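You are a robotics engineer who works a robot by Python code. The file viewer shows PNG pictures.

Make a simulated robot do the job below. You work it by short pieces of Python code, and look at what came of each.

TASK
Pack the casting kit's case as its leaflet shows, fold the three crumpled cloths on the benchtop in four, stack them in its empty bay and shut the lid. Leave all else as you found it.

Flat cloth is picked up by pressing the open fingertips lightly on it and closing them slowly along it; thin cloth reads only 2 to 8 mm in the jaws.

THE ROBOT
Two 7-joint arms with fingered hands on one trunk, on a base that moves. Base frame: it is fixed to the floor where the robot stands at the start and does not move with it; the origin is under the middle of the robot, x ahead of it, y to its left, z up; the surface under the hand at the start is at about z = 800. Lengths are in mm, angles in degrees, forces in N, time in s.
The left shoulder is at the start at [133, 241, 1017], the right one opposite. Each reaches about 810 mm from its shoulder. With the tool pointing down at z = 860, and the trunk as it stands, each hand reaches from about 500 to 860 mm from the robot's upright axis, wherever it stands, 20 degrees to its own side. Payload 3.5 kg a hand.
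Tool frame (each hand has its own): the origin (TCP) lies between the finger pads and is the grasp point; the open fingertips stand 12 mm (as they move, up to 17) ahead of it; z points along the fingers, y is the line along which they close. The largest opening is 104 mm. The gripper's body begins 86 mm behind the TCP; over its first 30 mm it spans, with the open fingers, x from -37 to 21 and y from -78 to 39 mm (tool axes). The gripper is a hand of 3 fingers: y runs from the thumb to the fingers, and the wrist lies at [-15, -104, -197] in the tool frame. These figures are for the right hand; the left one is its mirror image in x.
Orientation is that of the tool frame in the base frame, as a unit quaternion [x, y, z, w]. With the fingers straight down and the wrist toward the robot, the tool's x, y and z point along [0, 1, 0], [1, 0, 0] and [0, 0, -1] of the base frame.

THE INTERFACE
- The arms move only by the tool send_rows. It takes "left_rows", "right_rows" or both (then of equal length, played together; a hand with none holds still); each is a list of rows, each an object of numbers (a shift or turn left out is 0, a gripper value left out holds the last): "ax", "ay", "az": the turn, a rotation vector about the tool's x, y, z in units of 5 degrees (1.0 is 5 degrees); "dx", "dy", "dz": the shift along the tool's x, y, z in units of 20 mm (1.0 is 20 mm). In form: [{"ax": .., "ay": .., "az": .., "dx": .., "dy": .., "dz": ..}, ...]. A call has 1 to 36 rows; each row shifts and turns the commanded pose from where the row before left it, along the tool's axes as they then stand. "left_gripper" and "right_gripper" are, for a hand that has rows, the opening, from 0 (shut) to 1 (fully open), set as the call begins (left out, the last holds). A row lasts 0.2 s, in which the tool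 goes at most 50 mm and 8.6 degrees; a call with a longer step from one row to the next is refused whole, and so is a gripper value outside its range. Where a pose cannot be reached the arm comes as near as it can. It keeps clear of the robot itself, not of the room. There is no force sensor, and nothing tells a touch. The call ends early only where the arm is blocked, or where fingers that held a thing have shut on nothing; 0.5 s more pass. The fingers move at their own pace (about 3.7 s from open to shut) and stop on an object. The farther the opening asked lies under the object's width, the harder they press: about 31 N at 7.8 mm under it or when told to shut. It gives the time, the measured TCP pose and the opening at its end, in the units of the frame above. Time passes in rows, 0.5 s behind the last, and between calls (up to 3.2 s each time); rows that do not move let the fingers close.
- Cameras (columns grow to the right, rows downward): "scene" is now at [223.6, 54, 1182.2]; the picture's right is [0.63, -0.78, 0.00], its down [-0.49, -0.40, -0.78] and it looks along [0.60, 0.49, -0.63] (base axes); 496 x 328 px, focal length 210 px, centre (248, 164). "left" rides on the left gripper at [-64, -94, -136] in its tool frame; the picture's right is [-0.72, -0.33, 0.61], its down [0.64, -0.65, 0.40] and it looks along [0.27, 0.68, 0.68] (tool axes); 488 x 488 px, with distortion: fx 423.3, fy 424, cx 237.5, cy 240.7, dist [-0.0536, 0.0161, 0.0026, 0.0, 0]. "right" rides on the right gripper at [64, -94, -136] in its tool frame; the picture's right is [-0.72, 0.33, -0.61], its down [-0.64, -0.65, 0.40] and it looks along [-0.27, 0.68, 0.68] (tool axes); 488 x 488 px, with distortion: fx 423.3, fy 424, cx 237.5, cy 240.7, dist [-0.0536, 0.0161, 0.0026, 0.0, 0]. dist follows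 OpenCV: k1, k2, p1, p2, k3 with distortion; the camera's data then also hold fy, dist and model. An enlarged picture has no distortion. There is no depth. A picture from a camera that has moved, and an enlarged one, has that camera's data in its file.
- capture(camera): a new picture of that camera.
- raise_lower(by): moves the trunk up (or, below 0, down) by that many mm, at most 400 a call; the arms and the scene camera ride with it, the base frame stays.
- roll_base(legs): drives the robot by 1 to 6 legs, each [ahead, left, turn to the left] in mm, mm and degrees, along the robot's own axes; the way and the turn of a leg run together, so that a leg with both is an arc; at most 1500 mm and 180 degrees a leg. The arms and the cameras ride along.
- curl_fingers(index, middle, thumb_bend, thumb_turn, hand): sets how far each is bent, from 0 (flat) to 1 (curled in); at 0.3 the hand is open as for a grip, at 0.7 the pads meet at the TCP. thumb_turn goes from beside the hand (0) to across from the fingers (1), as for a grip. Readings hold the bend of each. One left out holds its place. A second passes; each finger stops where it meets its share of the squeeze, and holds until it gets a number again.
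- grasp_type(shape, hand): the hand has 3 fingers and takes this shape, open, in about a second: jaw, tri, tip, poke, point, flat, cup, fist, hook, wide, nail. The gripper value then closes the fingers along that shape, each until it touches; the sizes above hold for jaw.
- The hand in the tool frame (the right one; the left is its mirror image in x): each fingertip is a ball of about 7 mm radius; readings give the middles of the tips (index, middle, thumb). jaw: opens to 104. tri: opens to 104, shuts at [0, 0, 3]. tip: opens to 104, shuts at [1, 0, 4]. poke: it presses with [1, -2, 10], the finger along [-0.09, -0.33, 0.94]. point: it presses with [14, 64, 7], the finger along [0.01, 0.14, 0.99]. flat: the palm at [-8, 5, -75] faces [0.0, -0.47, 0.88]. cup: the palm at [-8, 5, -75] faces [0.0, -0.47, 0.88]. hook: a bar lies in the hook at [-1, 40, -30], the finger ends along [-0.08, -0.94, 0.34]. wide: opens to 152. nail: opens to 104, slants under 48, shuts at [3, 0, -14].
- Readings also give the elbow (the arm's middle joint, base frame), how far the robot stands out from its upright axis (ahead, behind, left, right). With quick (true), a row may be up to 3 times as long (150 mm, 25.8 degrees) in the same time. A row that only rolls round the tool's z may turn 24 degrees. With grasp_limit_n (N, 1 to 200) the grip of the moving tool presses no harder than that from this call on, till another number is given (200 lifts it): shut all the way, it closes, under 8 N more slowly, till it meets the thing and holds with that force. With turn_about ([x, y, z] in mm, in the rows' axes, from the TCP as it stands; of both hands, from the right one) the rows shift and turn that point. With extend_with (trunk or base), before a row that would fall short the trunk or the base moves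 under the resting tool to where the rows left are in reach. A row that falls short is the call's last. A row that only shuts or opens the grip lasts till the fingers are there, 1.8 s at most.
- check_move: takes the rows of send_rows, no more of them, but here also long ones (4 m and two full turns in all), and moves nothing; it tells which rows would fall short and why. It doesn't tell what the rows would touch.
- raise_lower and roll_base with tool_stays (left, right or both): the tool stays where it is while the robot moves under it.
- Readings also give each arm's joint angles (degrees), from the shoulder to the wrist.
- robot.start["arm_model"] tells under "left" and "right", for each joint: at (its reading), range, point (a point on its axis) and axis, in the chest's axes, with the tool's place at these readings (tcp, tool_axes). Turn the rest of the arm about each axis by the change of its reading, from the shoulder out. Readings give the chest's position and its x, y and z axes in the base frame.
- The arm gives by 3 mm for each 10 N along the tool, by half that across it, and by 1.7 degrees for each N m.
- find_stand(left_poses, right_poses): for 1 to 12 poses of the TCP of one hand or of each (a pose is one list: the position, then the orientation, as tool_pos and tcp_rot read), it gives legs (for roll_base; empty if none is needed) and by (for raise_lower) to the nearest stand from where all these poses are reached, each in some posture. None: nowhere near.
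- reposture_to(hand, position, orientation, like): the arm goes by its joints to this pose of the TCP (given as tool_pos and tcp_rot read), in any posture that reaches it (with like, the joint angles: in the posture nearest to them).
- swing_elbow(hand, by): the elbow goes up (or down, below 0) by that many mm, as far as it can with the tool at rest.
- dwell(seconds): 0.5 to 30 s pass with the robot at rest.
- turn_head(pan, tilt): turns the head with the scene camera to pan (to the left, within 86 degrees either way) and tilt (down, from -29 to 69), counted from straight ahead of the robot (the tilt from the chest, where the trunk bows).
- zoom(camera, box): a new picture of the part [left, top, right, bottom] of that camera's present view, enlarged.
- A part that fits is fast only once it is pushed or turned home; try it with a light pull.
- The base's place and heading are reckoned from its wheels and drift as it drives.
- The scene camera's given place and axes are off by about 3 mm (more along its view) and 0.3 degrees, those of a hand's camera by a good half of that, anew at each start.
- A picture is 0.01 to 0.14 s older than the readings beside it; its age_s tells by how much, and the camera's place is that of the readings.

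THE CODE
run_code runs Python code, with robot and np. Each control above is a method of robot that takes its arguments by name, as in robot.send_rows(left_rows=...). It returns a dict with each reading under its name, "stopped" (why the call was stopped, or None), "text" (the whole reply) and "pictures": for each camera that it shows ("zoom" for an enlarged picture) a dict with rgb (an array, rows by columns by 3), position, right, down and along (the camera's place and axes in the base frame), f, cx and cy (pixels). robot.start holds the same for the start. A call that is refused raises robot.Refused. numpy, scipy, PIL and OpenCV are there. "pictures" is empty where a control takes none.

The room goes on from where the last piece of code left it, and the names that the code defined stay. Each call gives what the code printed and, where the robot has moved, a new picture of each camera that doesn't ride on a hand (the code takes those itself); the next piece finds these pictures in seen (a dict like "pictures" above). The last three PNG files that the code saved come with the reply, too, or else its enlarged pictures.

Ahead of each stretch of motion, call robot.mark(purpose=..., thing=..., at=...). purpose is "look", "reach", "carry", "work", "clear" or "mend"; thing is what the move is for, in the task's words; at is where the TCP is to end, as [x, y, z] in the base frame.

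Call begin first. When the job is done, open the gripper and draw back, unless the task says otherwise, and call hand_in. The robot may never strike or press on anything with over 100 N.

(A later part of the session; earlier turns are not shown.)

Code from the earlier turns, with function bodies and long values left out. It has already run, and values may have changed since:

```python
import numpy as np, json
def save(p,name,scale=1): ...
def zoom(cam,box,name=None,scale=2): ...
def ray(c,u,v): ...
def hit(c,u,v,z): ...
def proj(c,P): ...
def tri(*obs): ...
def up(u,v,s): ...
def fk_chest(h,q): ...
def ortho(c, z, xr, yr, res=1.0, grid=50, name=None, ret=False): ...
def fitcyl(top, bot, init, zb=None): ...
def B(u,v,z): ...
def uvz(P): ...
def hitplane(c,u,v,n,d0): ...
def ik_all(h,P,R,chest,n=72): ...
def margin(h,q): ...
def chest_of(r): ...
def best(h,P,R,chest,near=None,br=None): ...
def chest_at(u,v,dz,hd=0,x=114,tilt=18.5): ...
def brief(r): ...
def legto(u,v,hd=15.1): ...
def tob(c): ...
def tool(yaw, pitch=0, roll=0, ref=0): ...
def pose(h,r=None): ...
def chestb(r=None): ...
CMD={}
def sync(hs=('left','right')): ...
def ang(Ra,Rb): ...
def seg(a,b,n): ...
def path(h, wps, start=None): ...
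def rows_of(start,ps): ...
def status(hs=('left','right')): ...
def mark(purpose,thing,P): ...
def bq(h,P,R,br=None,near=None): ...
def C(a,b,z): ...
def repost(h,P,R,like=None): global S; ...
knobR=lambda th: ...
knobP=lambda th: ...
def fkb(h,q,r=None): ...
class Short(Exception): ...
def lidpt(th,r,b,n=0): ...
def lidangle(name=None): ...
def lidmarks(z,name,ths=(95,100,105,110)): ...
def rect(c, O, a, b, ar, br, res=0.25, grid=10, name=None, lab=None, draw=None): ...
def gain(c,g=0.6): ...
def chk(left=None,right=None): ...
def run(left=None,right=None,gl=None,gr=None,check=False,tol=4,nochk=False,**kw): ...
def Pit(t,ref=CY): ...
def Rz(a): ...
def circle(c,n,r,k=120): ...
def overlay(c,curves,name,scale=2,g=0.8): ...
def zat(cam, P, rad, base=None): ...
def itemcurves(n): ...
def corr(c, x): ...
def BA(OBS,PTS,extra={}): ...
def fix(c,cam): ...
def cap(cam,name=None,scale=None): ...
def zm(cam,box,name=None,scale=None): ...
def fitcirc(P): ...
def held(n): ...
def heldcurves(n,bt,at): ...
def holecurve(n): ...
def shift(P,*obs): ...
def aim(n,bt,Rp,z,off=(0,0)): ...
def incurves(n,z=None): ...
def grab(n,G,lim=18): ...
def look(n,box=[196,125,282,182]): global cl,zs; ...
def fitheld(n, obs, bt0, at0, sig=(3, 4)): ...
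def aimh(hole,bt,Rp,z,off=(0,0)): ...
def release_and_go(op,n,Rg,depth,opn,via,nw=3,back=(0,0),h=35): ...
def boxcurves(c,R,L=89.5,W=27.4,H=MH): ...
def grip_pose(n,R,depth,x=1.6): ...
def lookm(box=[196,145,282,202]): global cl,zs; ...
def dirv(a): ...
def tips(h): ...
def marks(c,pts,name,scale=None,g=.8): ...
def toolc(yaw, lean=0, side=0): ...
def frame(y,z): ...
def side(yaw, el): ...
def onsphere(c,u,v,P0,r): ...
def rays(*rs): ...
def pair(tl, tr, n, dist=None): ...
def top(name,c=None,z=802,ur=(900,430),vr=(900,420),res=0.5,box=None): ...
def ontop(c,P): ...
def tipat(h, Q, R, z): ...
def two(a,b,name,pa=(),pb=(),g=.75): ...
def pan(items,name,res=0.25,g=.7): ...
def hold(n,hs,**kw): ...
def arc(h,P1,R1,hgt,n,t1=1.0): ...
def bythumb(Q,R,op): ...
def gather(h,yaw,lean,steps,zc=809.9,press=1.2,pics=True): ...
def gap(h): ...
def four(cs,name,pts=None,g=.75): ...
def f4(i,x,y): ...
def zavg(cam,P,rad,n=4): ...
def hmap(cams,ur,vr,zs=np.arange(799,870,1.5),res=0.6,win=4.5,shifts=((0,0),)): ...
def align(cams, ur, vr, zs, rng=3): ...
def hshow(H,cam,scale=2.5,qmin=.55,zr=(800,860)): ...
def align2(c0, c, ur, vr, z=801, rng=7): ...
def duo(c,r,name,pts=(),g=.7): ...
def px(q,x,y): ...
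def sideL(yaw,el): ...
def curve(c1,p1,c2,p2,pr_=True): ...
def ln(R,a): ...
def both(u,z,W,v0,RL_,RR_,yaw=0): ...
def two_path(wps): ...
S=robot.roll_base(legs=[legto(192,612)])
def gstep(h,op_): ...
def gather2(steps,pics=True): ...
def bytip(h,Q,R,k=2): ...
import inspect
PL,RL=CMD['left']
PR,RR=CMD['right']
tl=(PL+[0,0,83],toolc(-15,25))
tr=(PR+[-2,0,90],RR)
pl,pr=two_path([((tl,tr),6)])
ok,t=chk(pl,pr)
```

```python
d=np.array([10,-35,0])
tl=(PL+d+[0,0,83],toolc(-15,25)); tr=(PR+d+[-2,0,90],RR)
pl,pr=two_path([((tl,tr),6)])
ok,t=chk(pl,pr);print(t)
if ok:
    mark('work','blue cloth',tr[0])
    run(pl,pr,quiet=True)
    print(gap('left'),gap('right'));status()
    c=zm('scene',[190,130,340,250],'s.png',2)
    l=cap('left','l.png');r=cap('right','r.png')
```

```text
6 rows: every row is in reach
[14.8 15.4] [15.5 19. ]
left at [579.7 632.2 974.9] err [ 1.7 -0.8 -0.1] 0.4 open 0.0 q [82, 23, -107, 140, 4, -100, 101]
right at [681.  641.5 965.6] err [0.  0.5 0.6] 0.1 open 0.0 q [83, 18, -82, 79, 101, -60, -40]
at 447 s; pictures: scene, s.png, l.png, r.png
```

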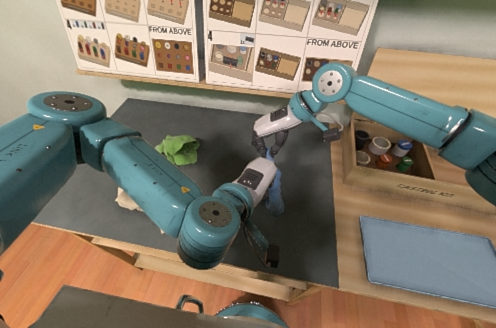

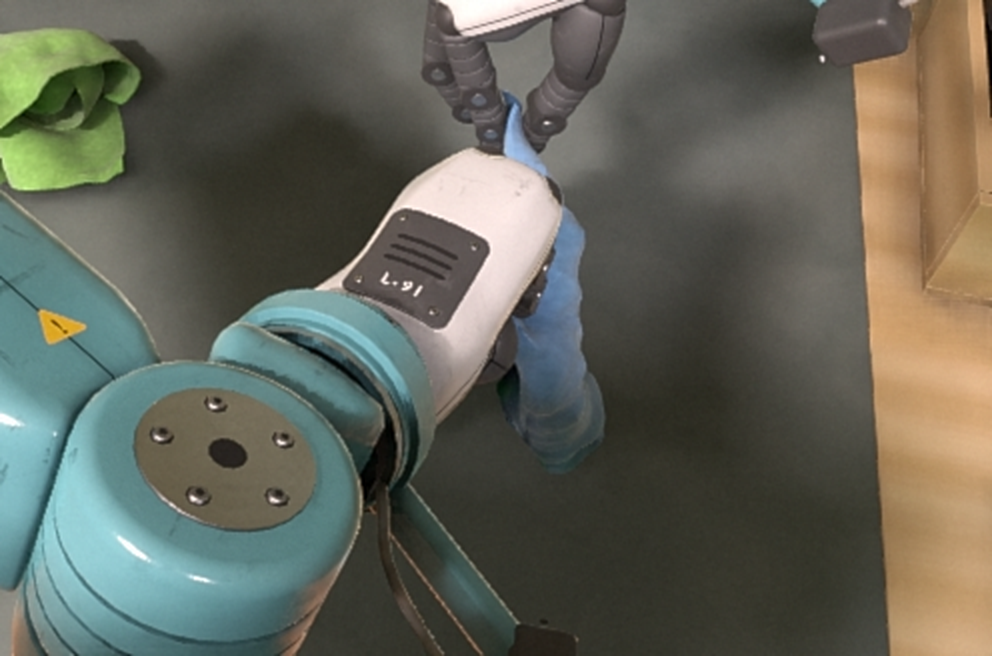

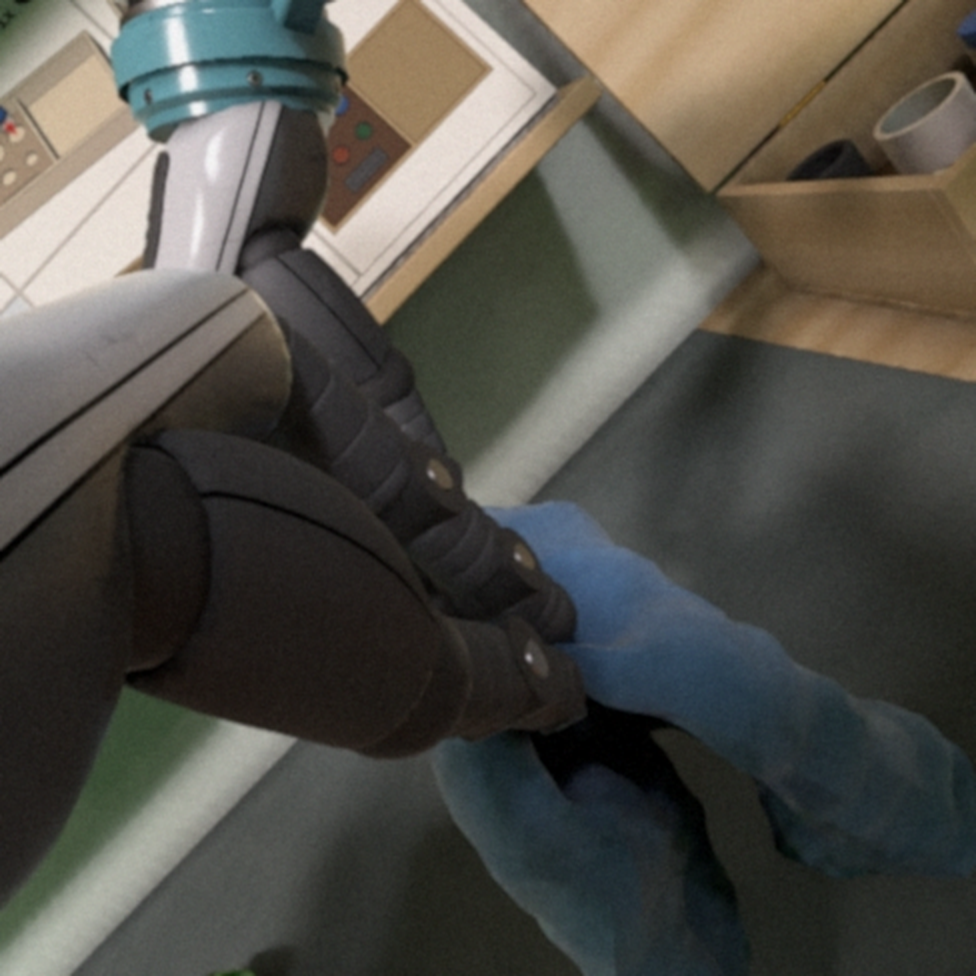

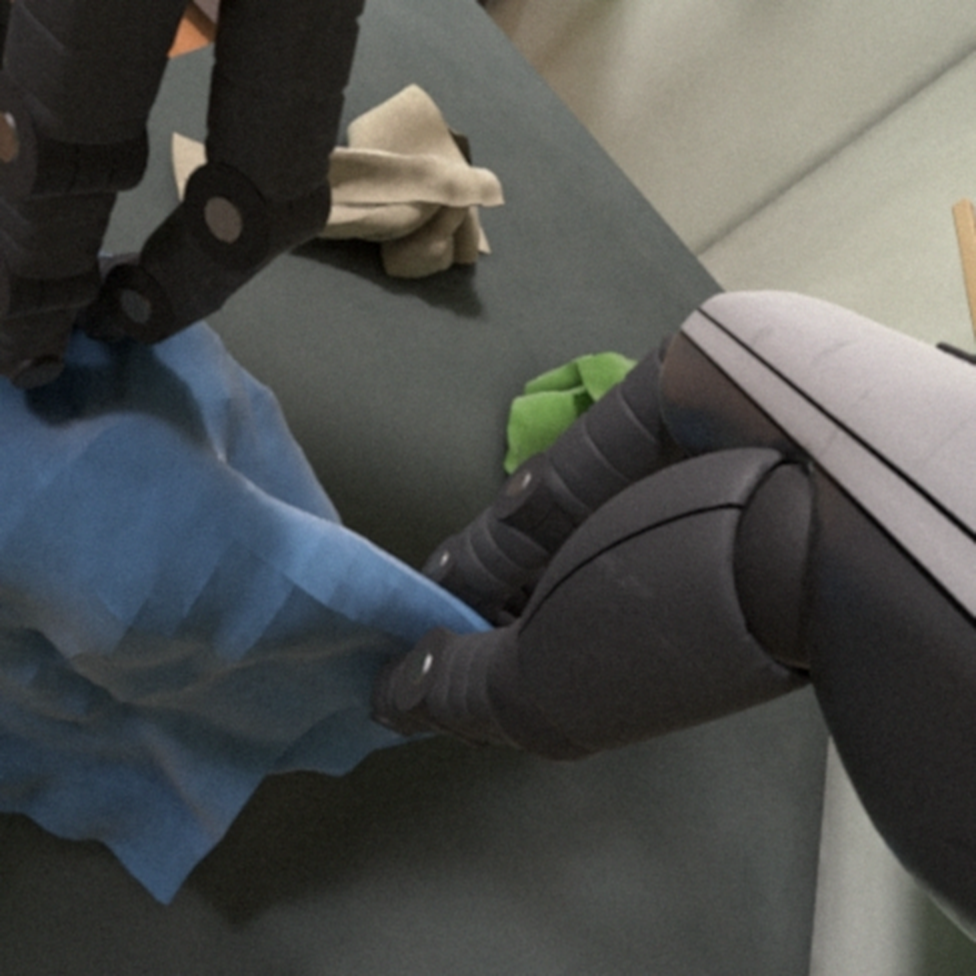

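```python
c=zm('scene',[245,140,305,220])
print(c['rgb'].shape)
save(gain(c,.7),'s.png',2)
save(gain(r,.6),'r.png',2); save(gain(l,.6),'l.png',2)
for q in (c,l,r): print(q['position'].round(0),q['along'].round(2))
```

```text
(328, 496, 3)
[ 325.  627. 1372.] [ 0.6   0.11 -0.79]
[ 425.  608. 1058.] [ 0.94  0.02 -0.33]
[ 624.  538. 1097.] [ 0.22  0.72 -0.66]
at 447 s; pictures: s.png, r.png, l.png
```

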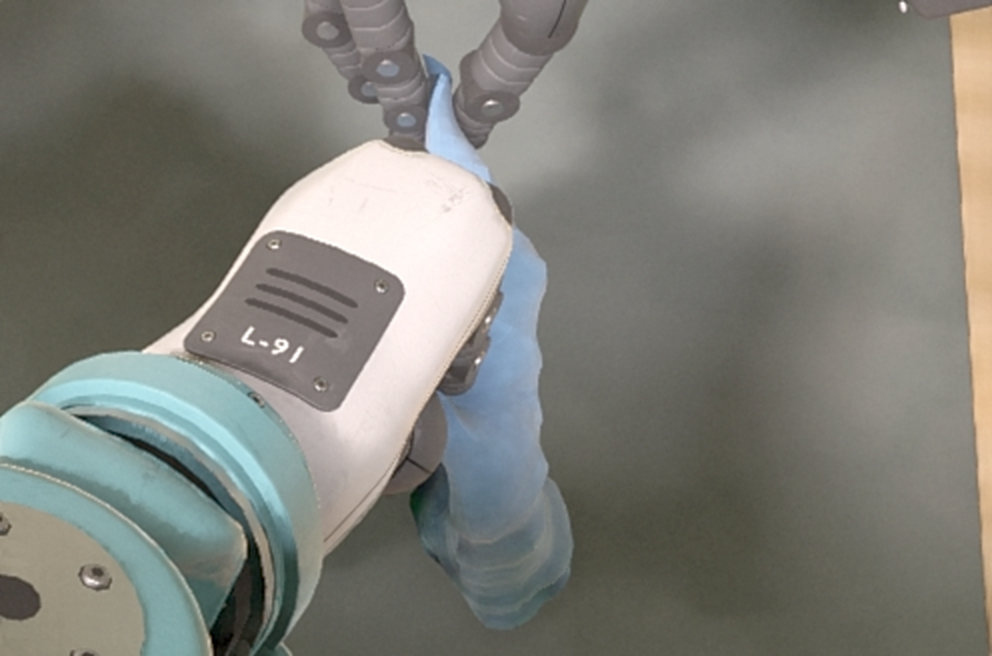

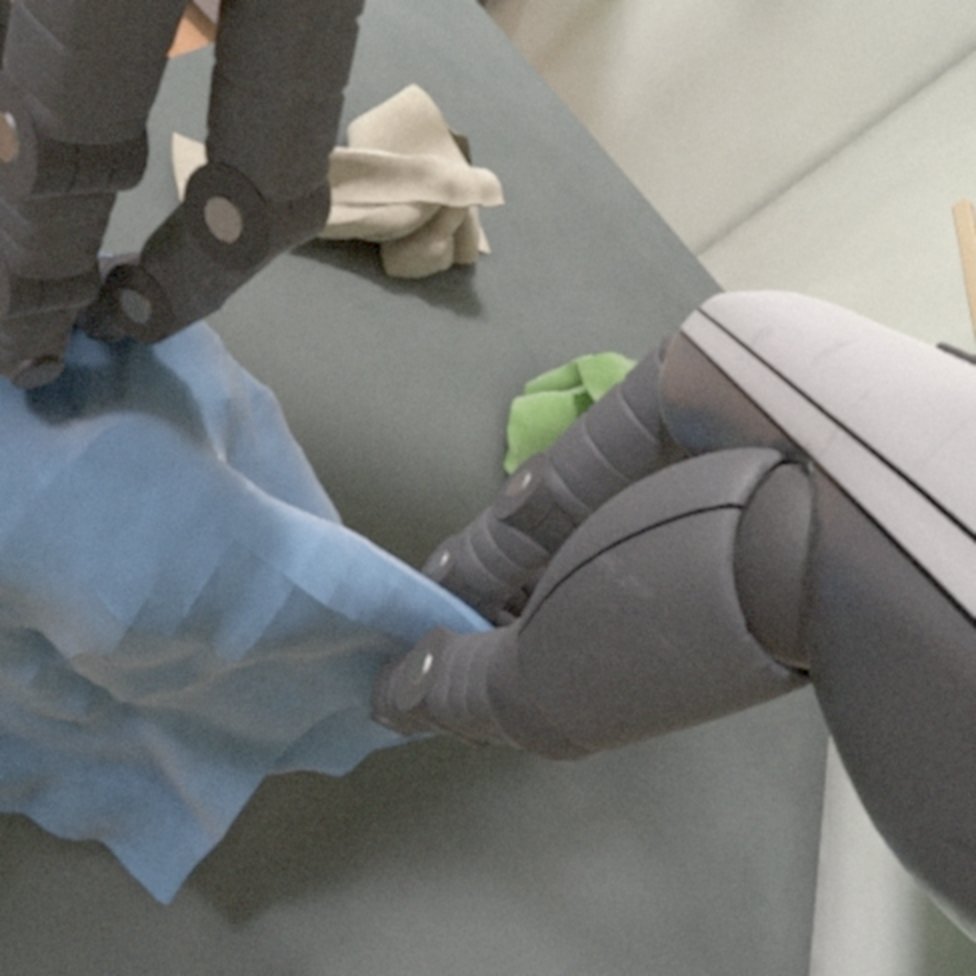

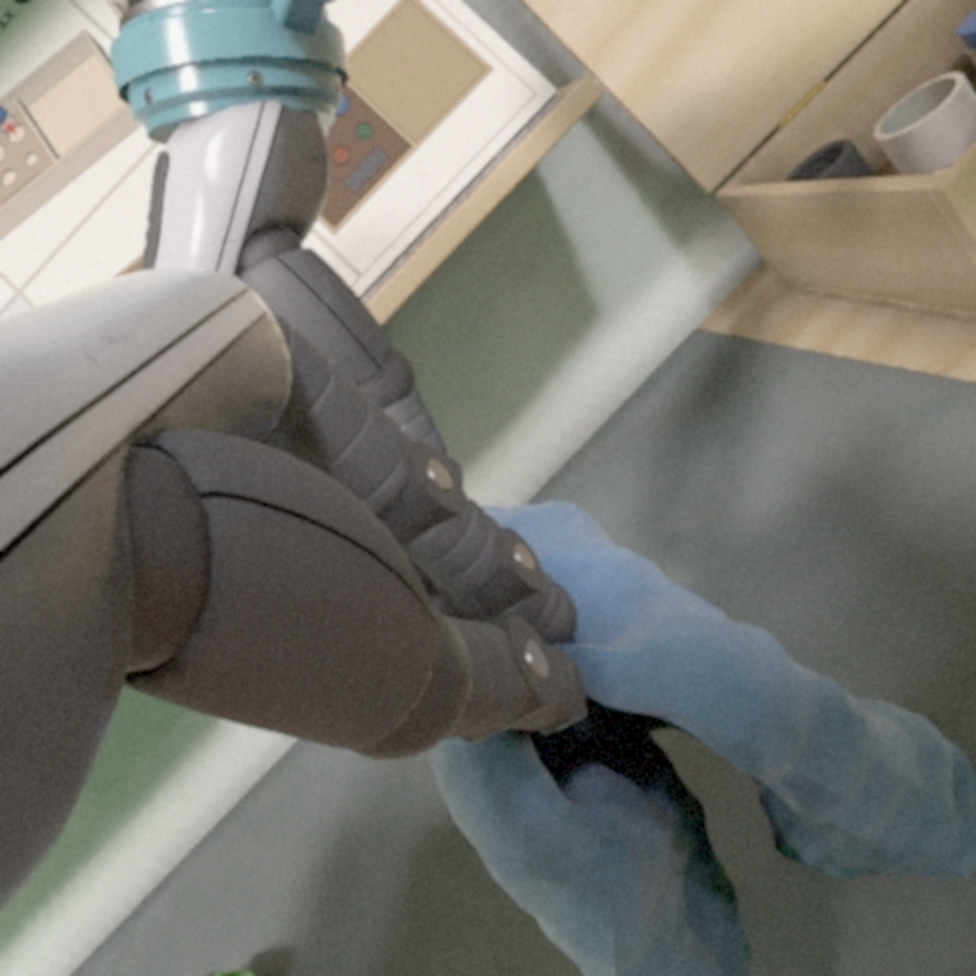

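```python
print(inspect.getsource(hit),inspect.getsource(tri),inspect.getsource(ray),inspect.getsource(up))
def hitp(c,x,y,ax,val):
    o=c['position']; d=ray(c,x,y); 
    if isinstance(d,tuple): d=d[1]
    return o+d*(val-o[ax])/d[ax]
for nm,(x,y) in dict(r1=(700,650),r2=(830,740),r3=(950,800),rin=(790,850),l1=(480,790),l2=(560,880),l3=(660,960)).items():
    print(nm,[hitp(l,*up(x,y,2),0,u).round(0) for u in (560,580,620)])
for nm,(x,y) in dict(e=(510,620),e2=(570,550),e3=(420,510),m=(500,400),m2=(545,270)).items():
    print(nm,[hitp(c,*up(x,y,2),2,z).round(0) for z in (830,850,880,920,950)])
for nm,(x,y) in dict(corner=(165,900),a=(0,812),b=(345,772),cc=(430,735),lh=(205,322),lh2=(275,395),lh3=(340,520)).items():
    print(nm,[hitp(r,*up(x,y,2),1,v).round(0) for v in (590,620,650,680)])
```

```text
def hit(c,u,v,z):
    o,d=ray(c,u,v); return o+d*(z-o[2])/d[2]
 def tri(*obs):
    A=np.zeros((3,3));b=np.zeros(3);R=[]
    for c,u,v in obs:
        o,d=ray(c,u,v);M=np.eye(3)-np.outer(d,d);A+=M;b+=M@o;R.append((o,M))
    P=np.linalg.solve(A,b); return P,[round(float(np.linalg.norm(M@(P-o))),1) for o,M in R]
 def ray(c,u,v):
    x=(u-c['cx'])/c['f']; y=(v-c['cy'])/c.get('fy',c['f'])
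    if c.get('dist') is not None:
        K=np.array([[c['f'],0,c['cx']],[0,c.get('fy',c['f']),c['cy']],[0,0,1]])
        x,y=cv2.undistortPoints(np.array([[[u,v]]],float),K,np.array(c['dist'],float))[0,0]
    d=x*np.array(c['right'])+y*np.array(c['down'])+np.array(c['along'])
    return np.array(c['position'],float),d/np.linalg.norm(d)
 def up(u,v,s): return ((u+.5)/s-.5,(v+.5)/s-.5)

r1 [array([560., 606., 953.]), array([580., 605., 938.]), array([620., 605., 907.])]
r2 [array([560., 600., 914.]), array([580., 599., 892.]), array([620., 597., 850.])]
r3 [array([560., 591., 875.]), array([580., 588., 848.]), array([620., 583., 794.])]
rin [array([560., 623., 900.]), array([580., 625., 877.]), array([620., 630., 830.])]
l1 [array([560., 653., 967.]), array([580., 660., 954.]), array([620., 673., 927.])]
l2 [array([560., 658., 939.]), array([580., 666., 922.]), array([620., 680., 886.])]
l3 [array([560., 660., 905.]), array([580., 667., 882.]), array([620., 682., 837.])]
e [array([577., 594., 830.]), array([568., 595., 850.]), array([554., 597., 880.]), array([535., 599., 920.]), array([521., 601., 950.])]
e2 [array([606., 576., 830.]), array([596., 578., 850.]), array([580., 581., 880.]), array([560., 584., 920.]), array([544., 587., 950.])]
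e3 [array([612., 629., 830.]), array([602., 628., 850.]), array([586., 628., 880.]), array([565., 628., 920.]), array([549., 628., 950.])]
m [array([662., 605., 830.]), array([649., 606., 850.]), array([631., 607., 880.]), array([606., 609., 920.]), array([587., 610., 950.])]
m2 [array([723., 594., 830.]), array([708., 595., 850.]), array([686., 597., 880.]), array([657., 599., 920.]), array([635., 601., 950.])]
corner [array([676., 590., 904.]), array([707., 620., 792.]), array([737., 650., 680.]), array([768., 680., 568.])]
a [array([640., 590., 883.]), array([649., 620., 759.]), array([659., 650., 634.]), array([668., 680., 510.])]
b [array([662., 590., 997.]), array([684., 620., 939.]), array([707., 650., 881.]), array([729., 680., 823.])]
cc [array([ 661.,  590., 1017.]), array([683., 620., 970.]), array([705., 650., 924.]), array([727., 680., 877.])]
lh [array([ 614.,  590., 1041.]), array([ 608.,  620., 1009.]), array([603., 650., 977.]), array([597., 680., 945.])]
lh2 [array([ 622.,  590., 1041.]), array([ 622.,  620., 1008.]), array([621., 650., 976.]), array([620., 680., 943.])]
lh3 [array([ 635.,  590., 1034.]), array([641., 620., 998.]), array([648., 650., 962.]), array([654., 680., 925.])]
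at 447 s; pictures: none, as the robot has not moved
```

```python
def mid(u,v,z,dv,dz,lean,roll,rl):
    # left pinch at (u,v,z); right one 101 beyond
    return (np.array([u,v,z],float),toolc(-15,lean,roll)),(np.array([u+np.sqrt(103**2-dv**2-dz**2),v+dv,z+dz]),toolc(94,rl))
w1=[(mid(574,650,955,8,-11,15,0,2),3),(mid(566,622,936,9,-11,15,4,5),3),(mid(558,572,922,11,-11,15,9,10),4)]
w2=[(mid(550,520,880,15,-7,15,17,18),5),(mid(544,470,826,18,-3,15,25,25),6)]
pl,pr=two_path(w1+w2); print(chk(pl,pr))
print(toolc(-15,15,25).round(2),toolc(94,25).round(2))
```

```text
(False, "21 rows: left hand would fall short: row 8, 9, 10, 11, 12, 13, 14, 15, 16, 17, 18, 19, 20, 21 (row 8: the arm would meet the robot's body; short by 11.0 mm and 1.0 degrees; another posture of the arm reaches the last pose; with extend_with the robot looks for a place from which the rows are in reach)")
[[ 0.23  0.9   0.36]
 [ 0.88 -0.36  0.33]
 [ 0.42  0.23 -0.88]] [[-1.   -0.06 -0.03]
 [-0.07  0.9   0.42]
 [ 0.    0.42 -0.91]]
at 447 s; pictures: scene
```

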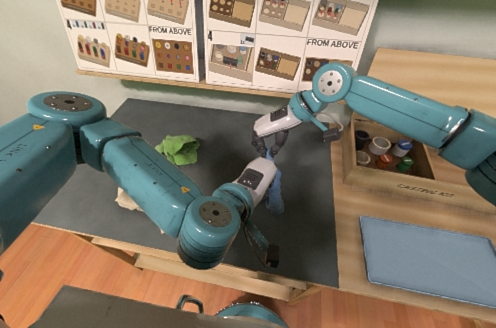

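```python
def mid(u,v,z,dv,dz,yaw,lean,roll,rl):
    return (np.array([u,v,z],float),tool(yaw,lean,roll)),(np.array([u+np.sqrt(103**2-dv**2-dz**2),v+dv,z+dz]),toolc(94,rl))
def plan(uf,yf,lf,rf,vf=480):
    w=[]
    for t,(v,z,dv,dz,rl,n) in zip((.15,.3,.55,.8,1),[(652,955,8,-11,2,3),(624,936,9,-11,5,3),(576,922,11,-11,10,4),(vf+48,880,15,-7,18,5),(vf,826,18,-3,25,6)]):
        s=min(1,t*1.6)
        w.append((mid(578+(uf-578)*t,v,z,dv,dz,-15+(yf+15)*s,24+(lf-24)*s,rf*t,rl),n))
    return w
for a in [(560,-15,5,15),(560,-35,10,20),(560,-50,10,25),(575,-15,5,25),(575,-35,10,25),(575,-35,10,10)]:
    print(a,chk(*two_path(plan(*a)))[1][:230])
```

```text
(560, -15, 5, 15) 21 rows: every row is in reach
(560, -35, 10, 20) 21 rows: every row is in reach
(560, -50, 10, 25) 21 rows: every row is in reach
(575, -15, 5, 25) 21 rows: every row is in reach
(575, -35, 10, 25) 21 rows: every row is in reach
(575, -35, 10, 10) 21 rows: every row is in reach
at 447 s; pictures: scene
```

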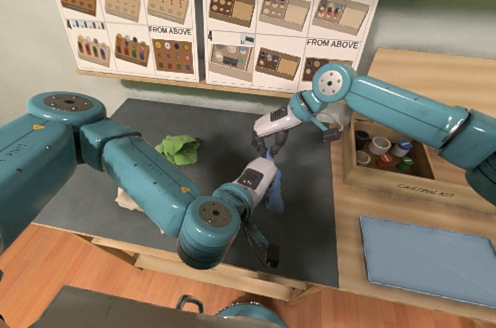

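```python
W=plan(558,-15,7,22)
print(chk(*two_path(W))[1][:200])
pl,pr=two_path(W[:3])
mark('work','blue cloth',W[-1][0][1][0])
run(pl,pr,quiet=True)
print(gap('left'),gap('right'));status()
c=zm('scene',[225,140,345,240]); save(gain(c,.7),'s.png',2)
l=cap('left');r=cap('right');two(l,r,'lr.png')
```

```text
21 rows: every row is in reach
[14.8 14.8] [15.5 19. ]
left at [568.1 574.7 922. ] err [ 1.1 -1.3  0. ] 0.4 open 0.0 q [80, 3, -101, 117, 29, -105, 90]
right at [668.6 587.9 911.3] err [-0.2  0.9  0.3] 0.1 open 0.0 q [72, 30, -78, 84, 106, -54, -54]
at 450 s; pictures: scene, s.png, lr.png
```

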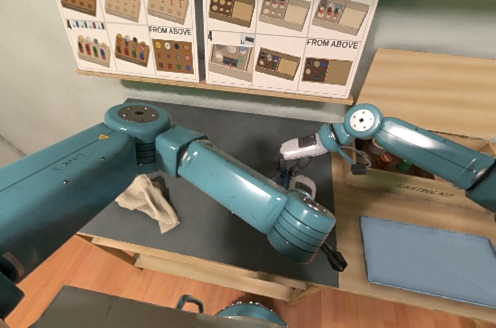

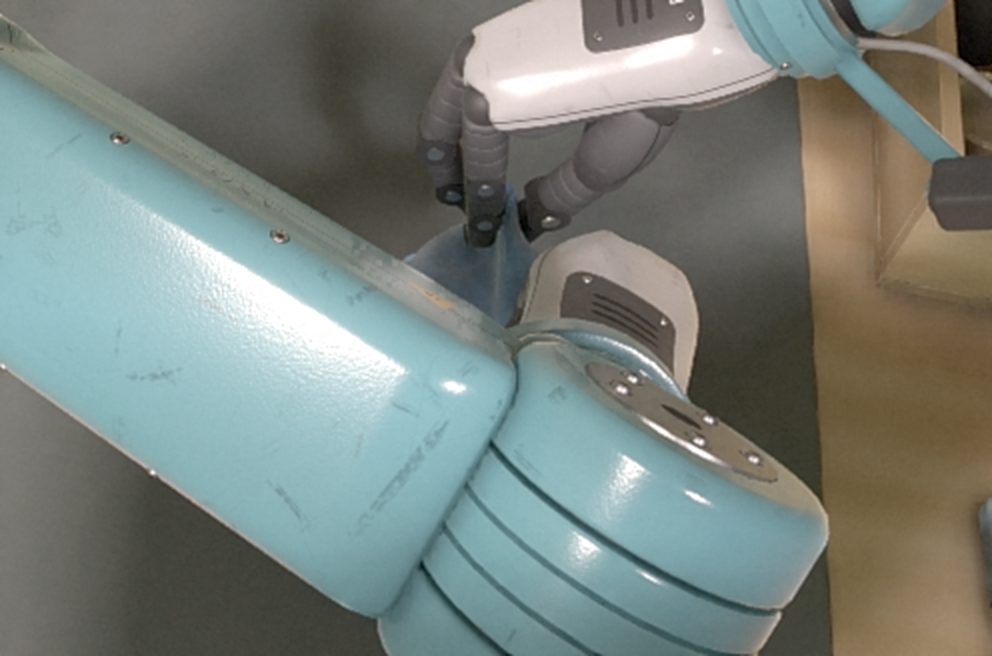

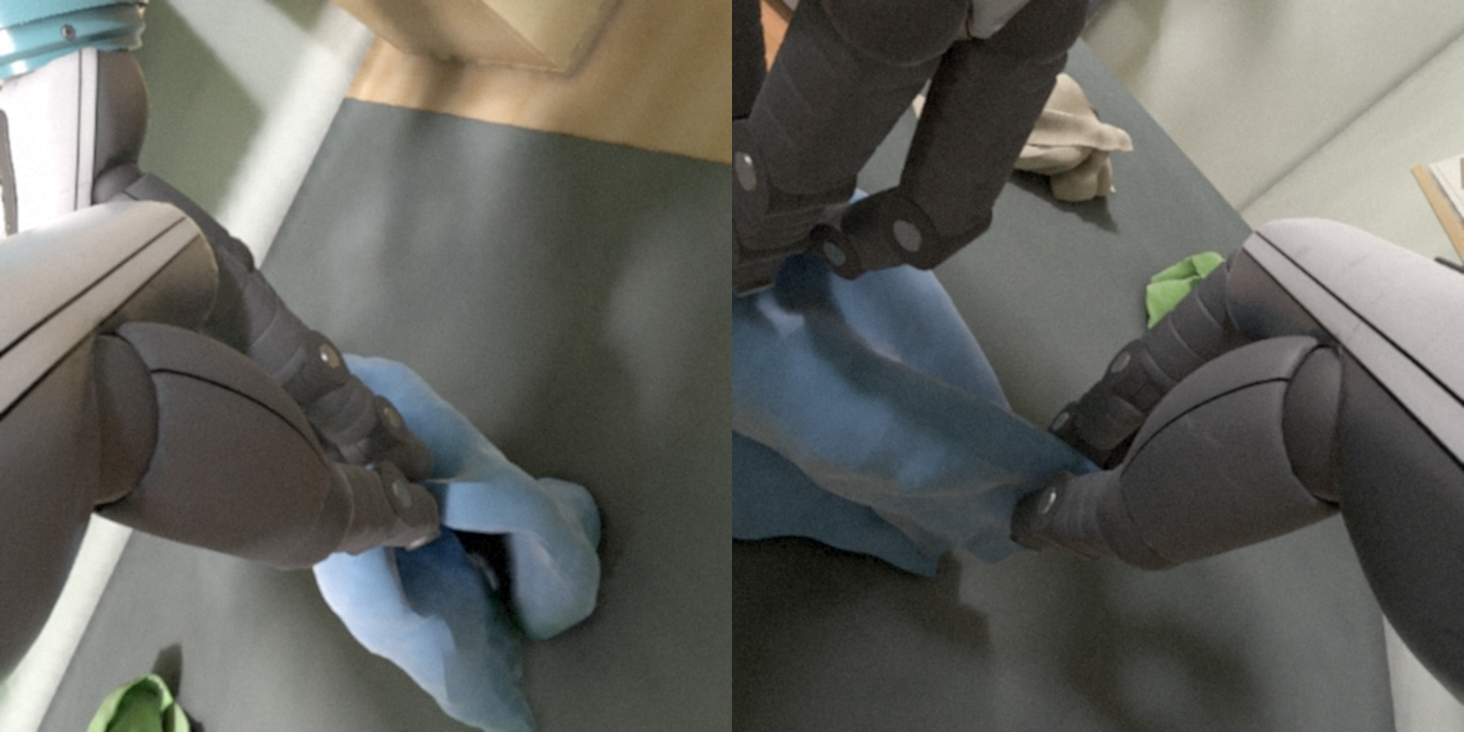

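```python
lz=zm('left',[190,230,450,488]); save(gain(lz,.6),'l.png',2)
rz=zm('right',[0,170,260,430]); save(gain(rz,.55),'r.png',2)
for nm,(x,y) in dict(a=(600,505),b=(595,605),c=(540,638),d=(530,728),e=(565,480)).items():
    print(nm,[hit(l,*up(x,y,1.5),z).round(0) for z in (803,820,850)])
for nm,(x,y) in dict(a=(935,575),b=(735,540),c=(990,560)).items():
    print(nm,[hit(r,*up(x-732,y,1.5),z).round(0) for z in (803,820,850)])
```

```text
a [array([585., 568., 803.]), array([574., 564., 820.]), array([555., 557., 850.])]
b [array([564., 600., 803.]), array([555., 593., 820.]), array([538., 582., 850.])]
c [array([575., 626., 803.]), array([565., 618., 820.]), array([547., 603., 850.])]
d [array([558., 655., 803.]), array([549., 644., 820.]), array([534., 626., 850.])]
e [array([605., 569., 803.]), array([593., 565., 820.]), array([571., 558., 850.])]
a [array([681., 611., 803.]), array([676., 600., 820.]), array([667., 581., 850.])]
b [array([614., 574., 803.]), array([614., 566., 820.]), array([614., 552., 850.])]
c [array([699., 633., 803.]), array([693., 621., 820.]), array([681., 599., 850.])]
at 450 s; pictures: l.png, r.png
```

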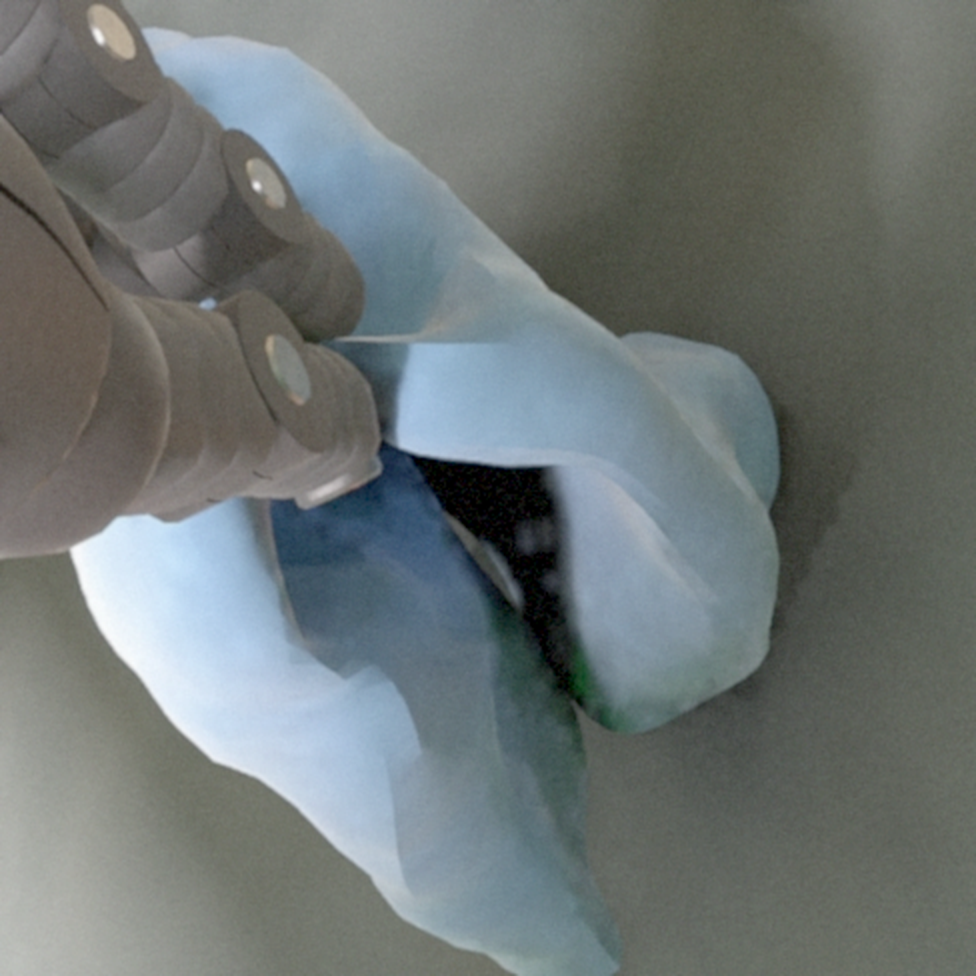

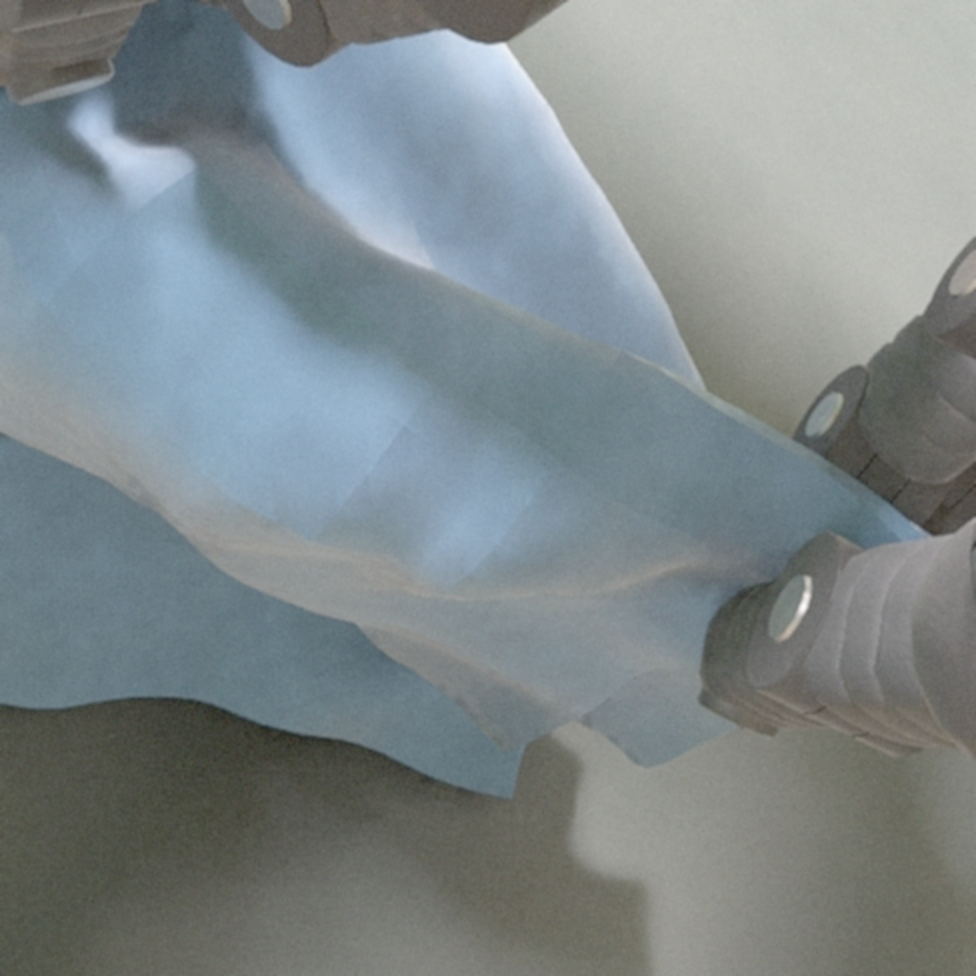

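```python
W=[(mid(561,535,929,12,-9,-16,7,15,12),3),(mid(556,497,918,13,-9,-18,7,17,14),3)]
W2=[(mid(552,462,875,16,-6,-22,7,20,20),4),(mid(550,436,824,18,-3,-25,7,22,25),4)]
print(chk(*two_path(W+W2))[1][:250])
pl,pr=two_path(W)
run(pl,pr,quiet=True)
print(gap('left'),gap('right'));status()
l=cap('left');r=cap('right');two(l,r,'lr.png',g=.6)
for nm,(x,y) in dict().items(): pass
```

```text
14 rows: left hand would fall short: row 13, 14 (row 13: the arm would meet the robot's body; short by 7.0 mm and 0.0 degrees; no clear posture reaches the last pose from here; it does with the base -71.0 mm ahead and -71.0 to the left; it does with 
[14.8 14.8] [15.5 19. ]
left at [557.2 495.5 918.4] err [ 1.2 -1.5  0.4] 0.3 open 0.0 q [74, -13, -96, 97, 28, -107, 78]
right at [657.1 510.6 909.1] err [-0.7  0.6  0.1] 0.3 open 0.0 q [66, 42, -73, 89, 113, -57, -66]
at 452 s; pictures: scene, lr.png
```

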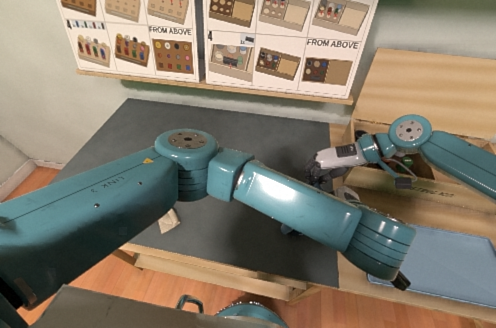

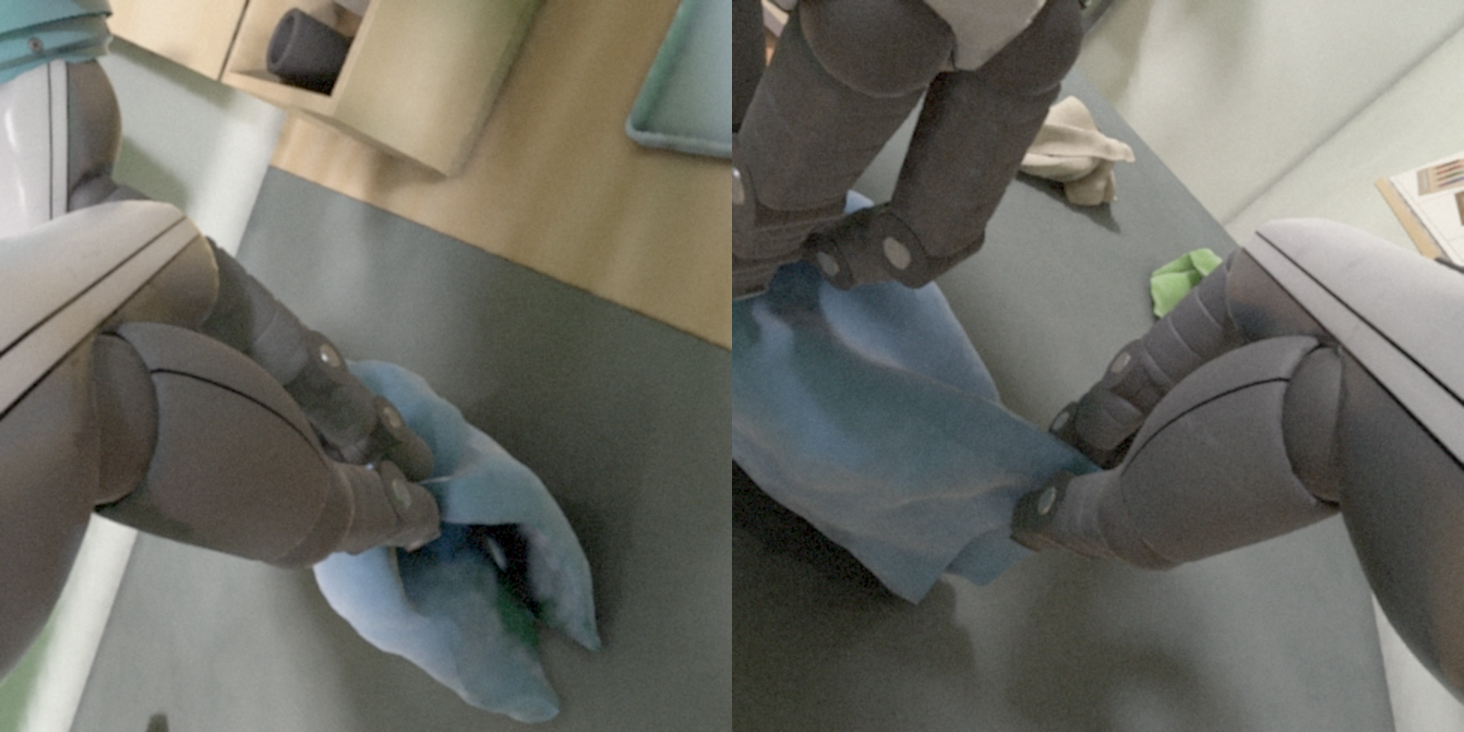

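```python
for nm,(x,y) in dict(lead=(598,648),trail=(553,715),t2=(515,720)).items():
    print(nm,[hit(l,*up(x,y,1.5),z).round(0) for z in (803,812)])
for nm,(x,y) in dict(a=(918,602),b=(735,465),c=(980,583)).items():
    print(nm,[hit(r,*up(x-732,y,1.5),z).round(0) for z in (803,820,850)])
lz=zm('left',[230,260,450,488]); rz=zm('right',[0,200,260,460]); two(lz,rz,'lr.png',g=.55)
for yaw,u,rf in [(-25,556,22),(-35,552,22),(-40,552,22),(-25,552,14),(-30,556,18)]:
    W2=[(mid(554,460,878,16,-6,(yaw-18)/2,6,(17+rf)/2,20),4),(mid(u,436,822,18,-1,yaw,5,rf,25),4)]
    print(yaw,u,rf,chk(*two_path(W2))[1][:150])
```

```text
lead [array([540., 544., 803.]), array([536., 539., 812.])]
trail [array([543., 578., 803.]), array([538., 572., 812.])]
t2 [array([555., 594., 803.]), array([550., 587., 812.])]
a [array([668., 526., 803.]), array([663., 515., 820.]), array([654., 495., 850.])]
b [array([584., 524., 803.]), array([586., 512., 820.]), array([588., 493., 850.])]
c [array([688., 551., 803.]), array([681., 538., 820.]), array([669., 514., 850.])]
-25 556 22 8 rows: left hand would fall short: row 7, 8 (row 7: joint 2 at its end (1 is at the shoulder); short by 8.0 mm and 1.0 degrees; no clear posture reac
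-35 552 22 8 rows: every row is in reach
-40 552 22 8 rows: every row is in reach
-25 552 14 8 rows: every row is in reach
-30 556 18 8 rows: every row is in reach
at 452 s; pictures: scene, lr.png
```

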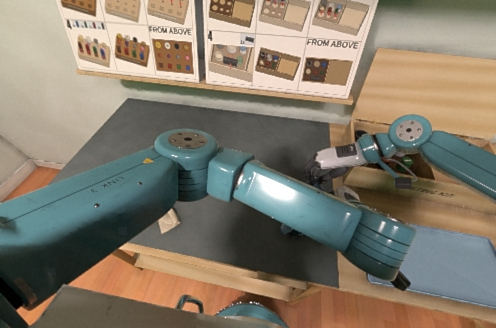

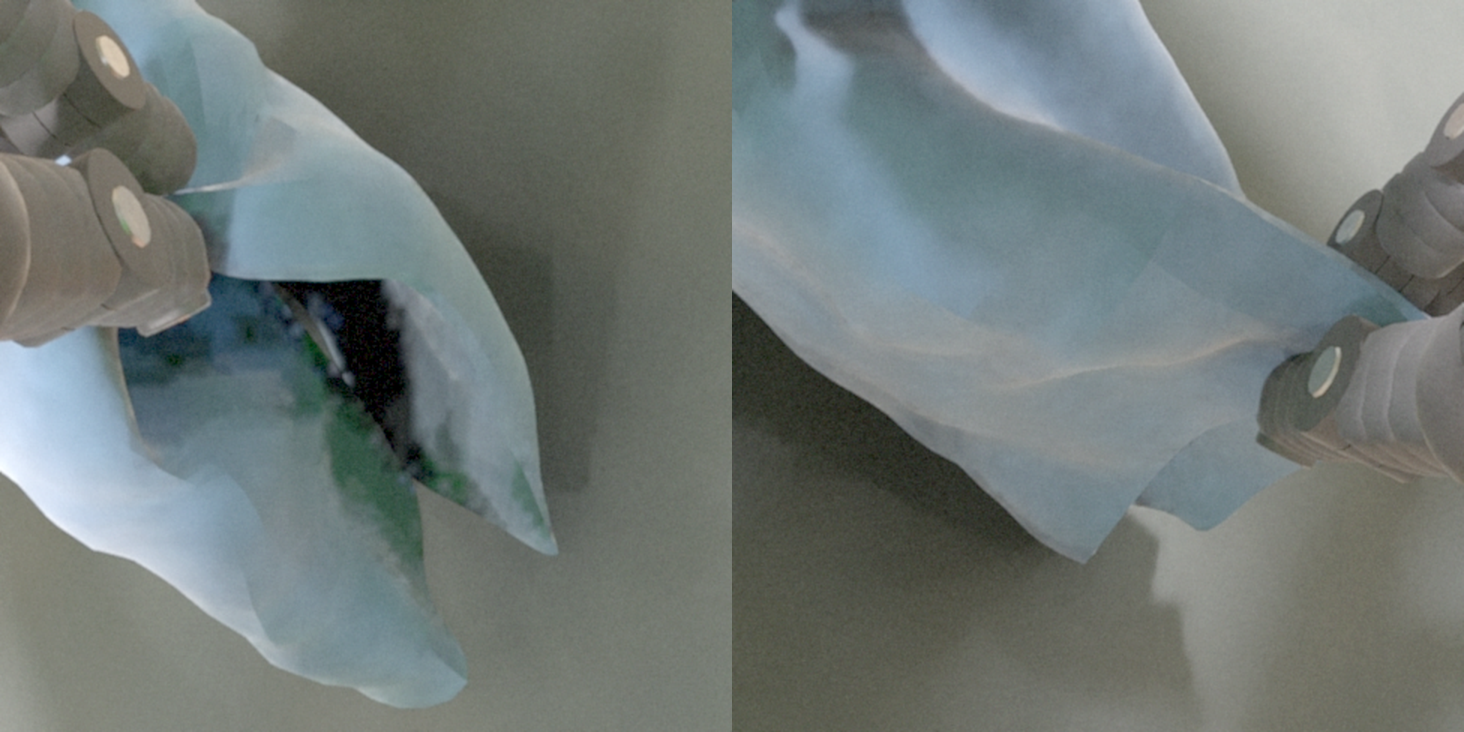

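```python
c=cap('scene')
print([hit(c,x,y,812).round(0) for x,y in [(361,217),(369,283)]], S['robot x, y, heading'])
mark('work','blue cloth',[550,410,822])
S=robot.roll_base(legs=[legto(187,560,15.6)],tool_stays='both'); print(S['stopped']); sync(); status()
print(gap('left'),gap('right'))
W2=[(mid(554,455,889,15,-7,-18,6,19,18),3),(mid(551,428,857,17,-4,-20,6,21,22),3),(mid(550,411,821,18,-1,-22,5,22,25),3)]
print(chk(*two_path(W2))[1][:200])
```

```text
[array([623., 359., 812.]), array([455., 365., 812.])] [19.5, 642.8, 15.6]
None
left at [557.3 498.6 918.6] err [0. 0. 0.] 0.0 open 0.0 q [74, -3, -96, 110, 27, -110, 80]
right at [657.4 513.6 909.1] err [0. 0. 0.] 0.0 open 0.0 q [69, 35, -76, 88, 110, -53, -59]
[14.8 14.8] [15.5 19. ]
9 rows: every row is in reach
at 454 s; pictures: scene
```

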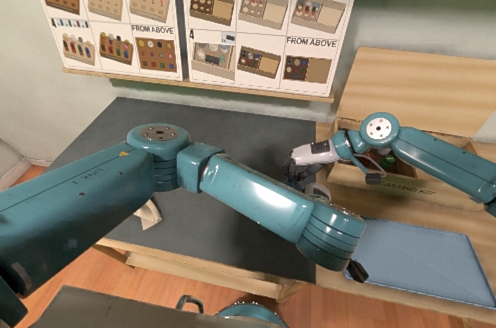

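```python
run(*two_path(W2),quiet=True)
print(gap('left'),gap('right'));status()
l=cap('left');r=cap('right');two(l,r,'lr.png',g=.6)
c=zm('scene',[240,140,390,260]); save(gain(c,.7),'s.png',2)
```

```text
[14.8 14.8] [15.9 19. ]
left at [550.2 411.  821. ] err [ 0.2 -0.   0. ] 0.3 open 0.0 q [53, -20, -94, 74, 9, -98, 62]
right at [651.4 429.1 820.5] err [-0.   0.1  0.5] 0.3 open 0.0 q [51, 39, -66, 70, 127, -61, -95]
at 456 s; pictures: scene, lr.png, s.png
```

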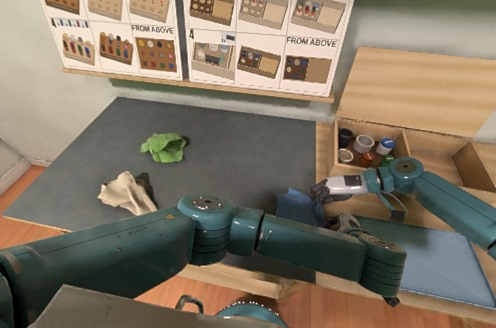

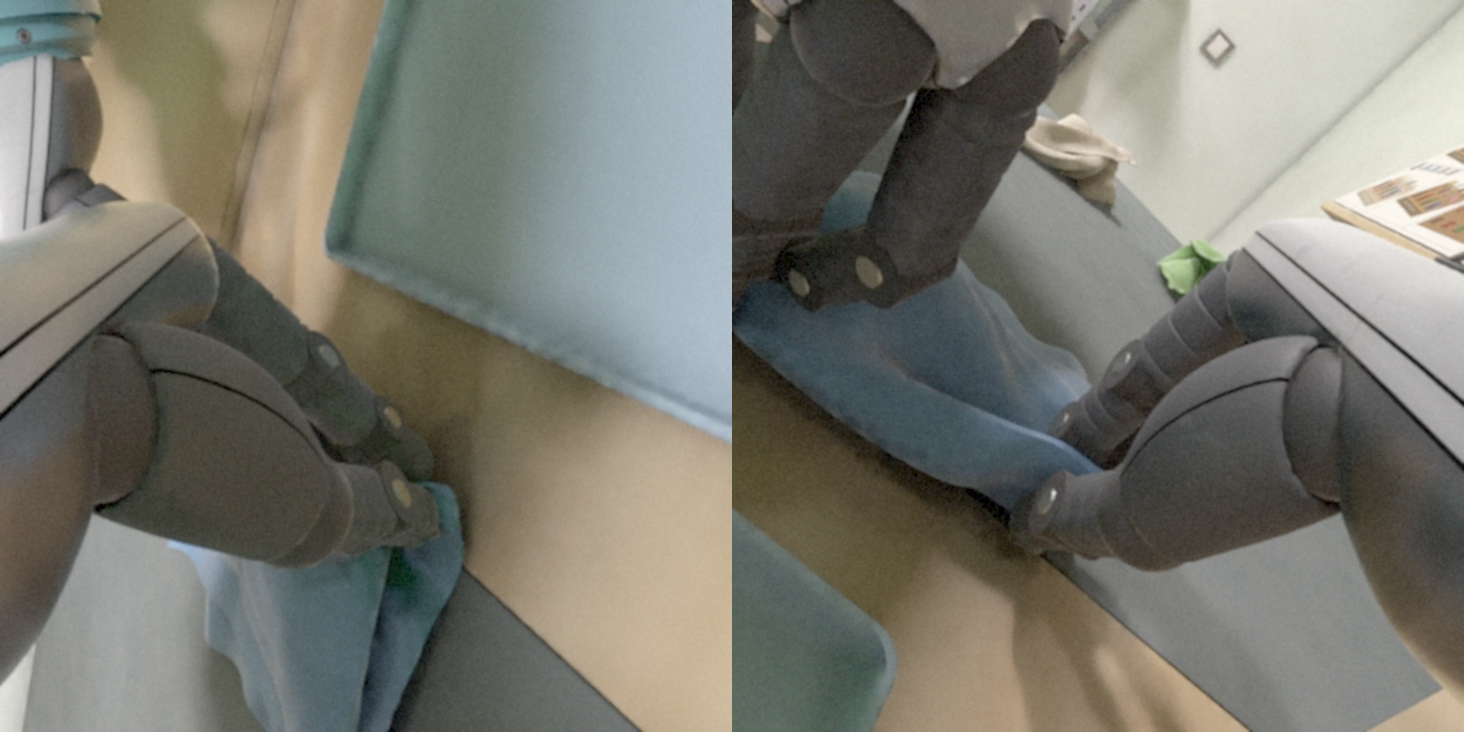

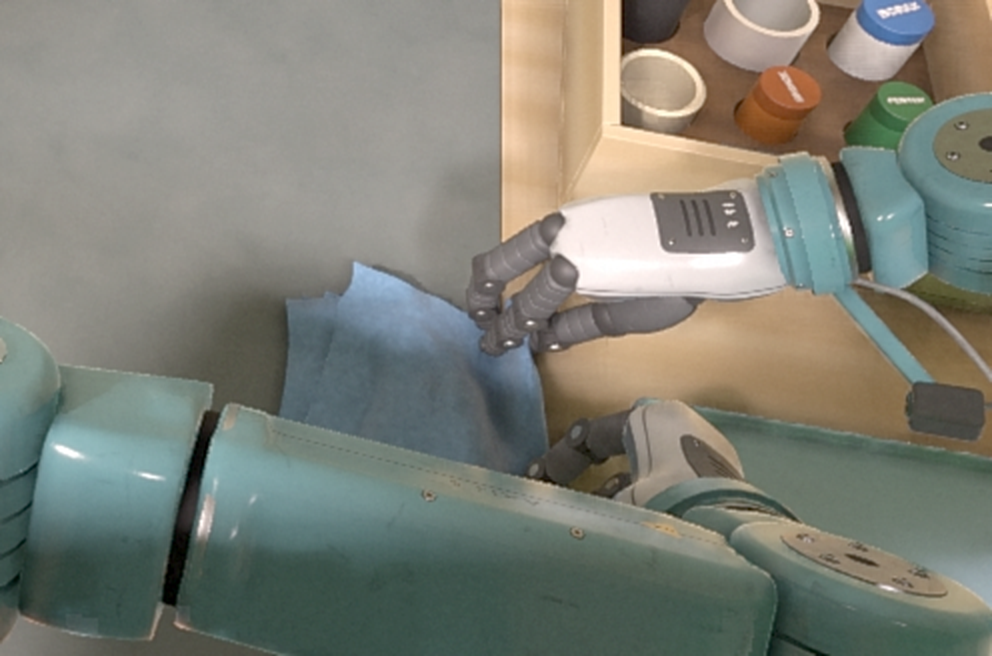

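```python
c=zm('scene',[262,172,352,232]); top('t.png',c,z=806,ur=(740,500),vr=(620,360),res=0.25)
lz=zm('left',[90,300,330,488]); save(gain(lz,.6),'l.png',2)
```

```text
at 456 s; pictures: t.png, l.png
```

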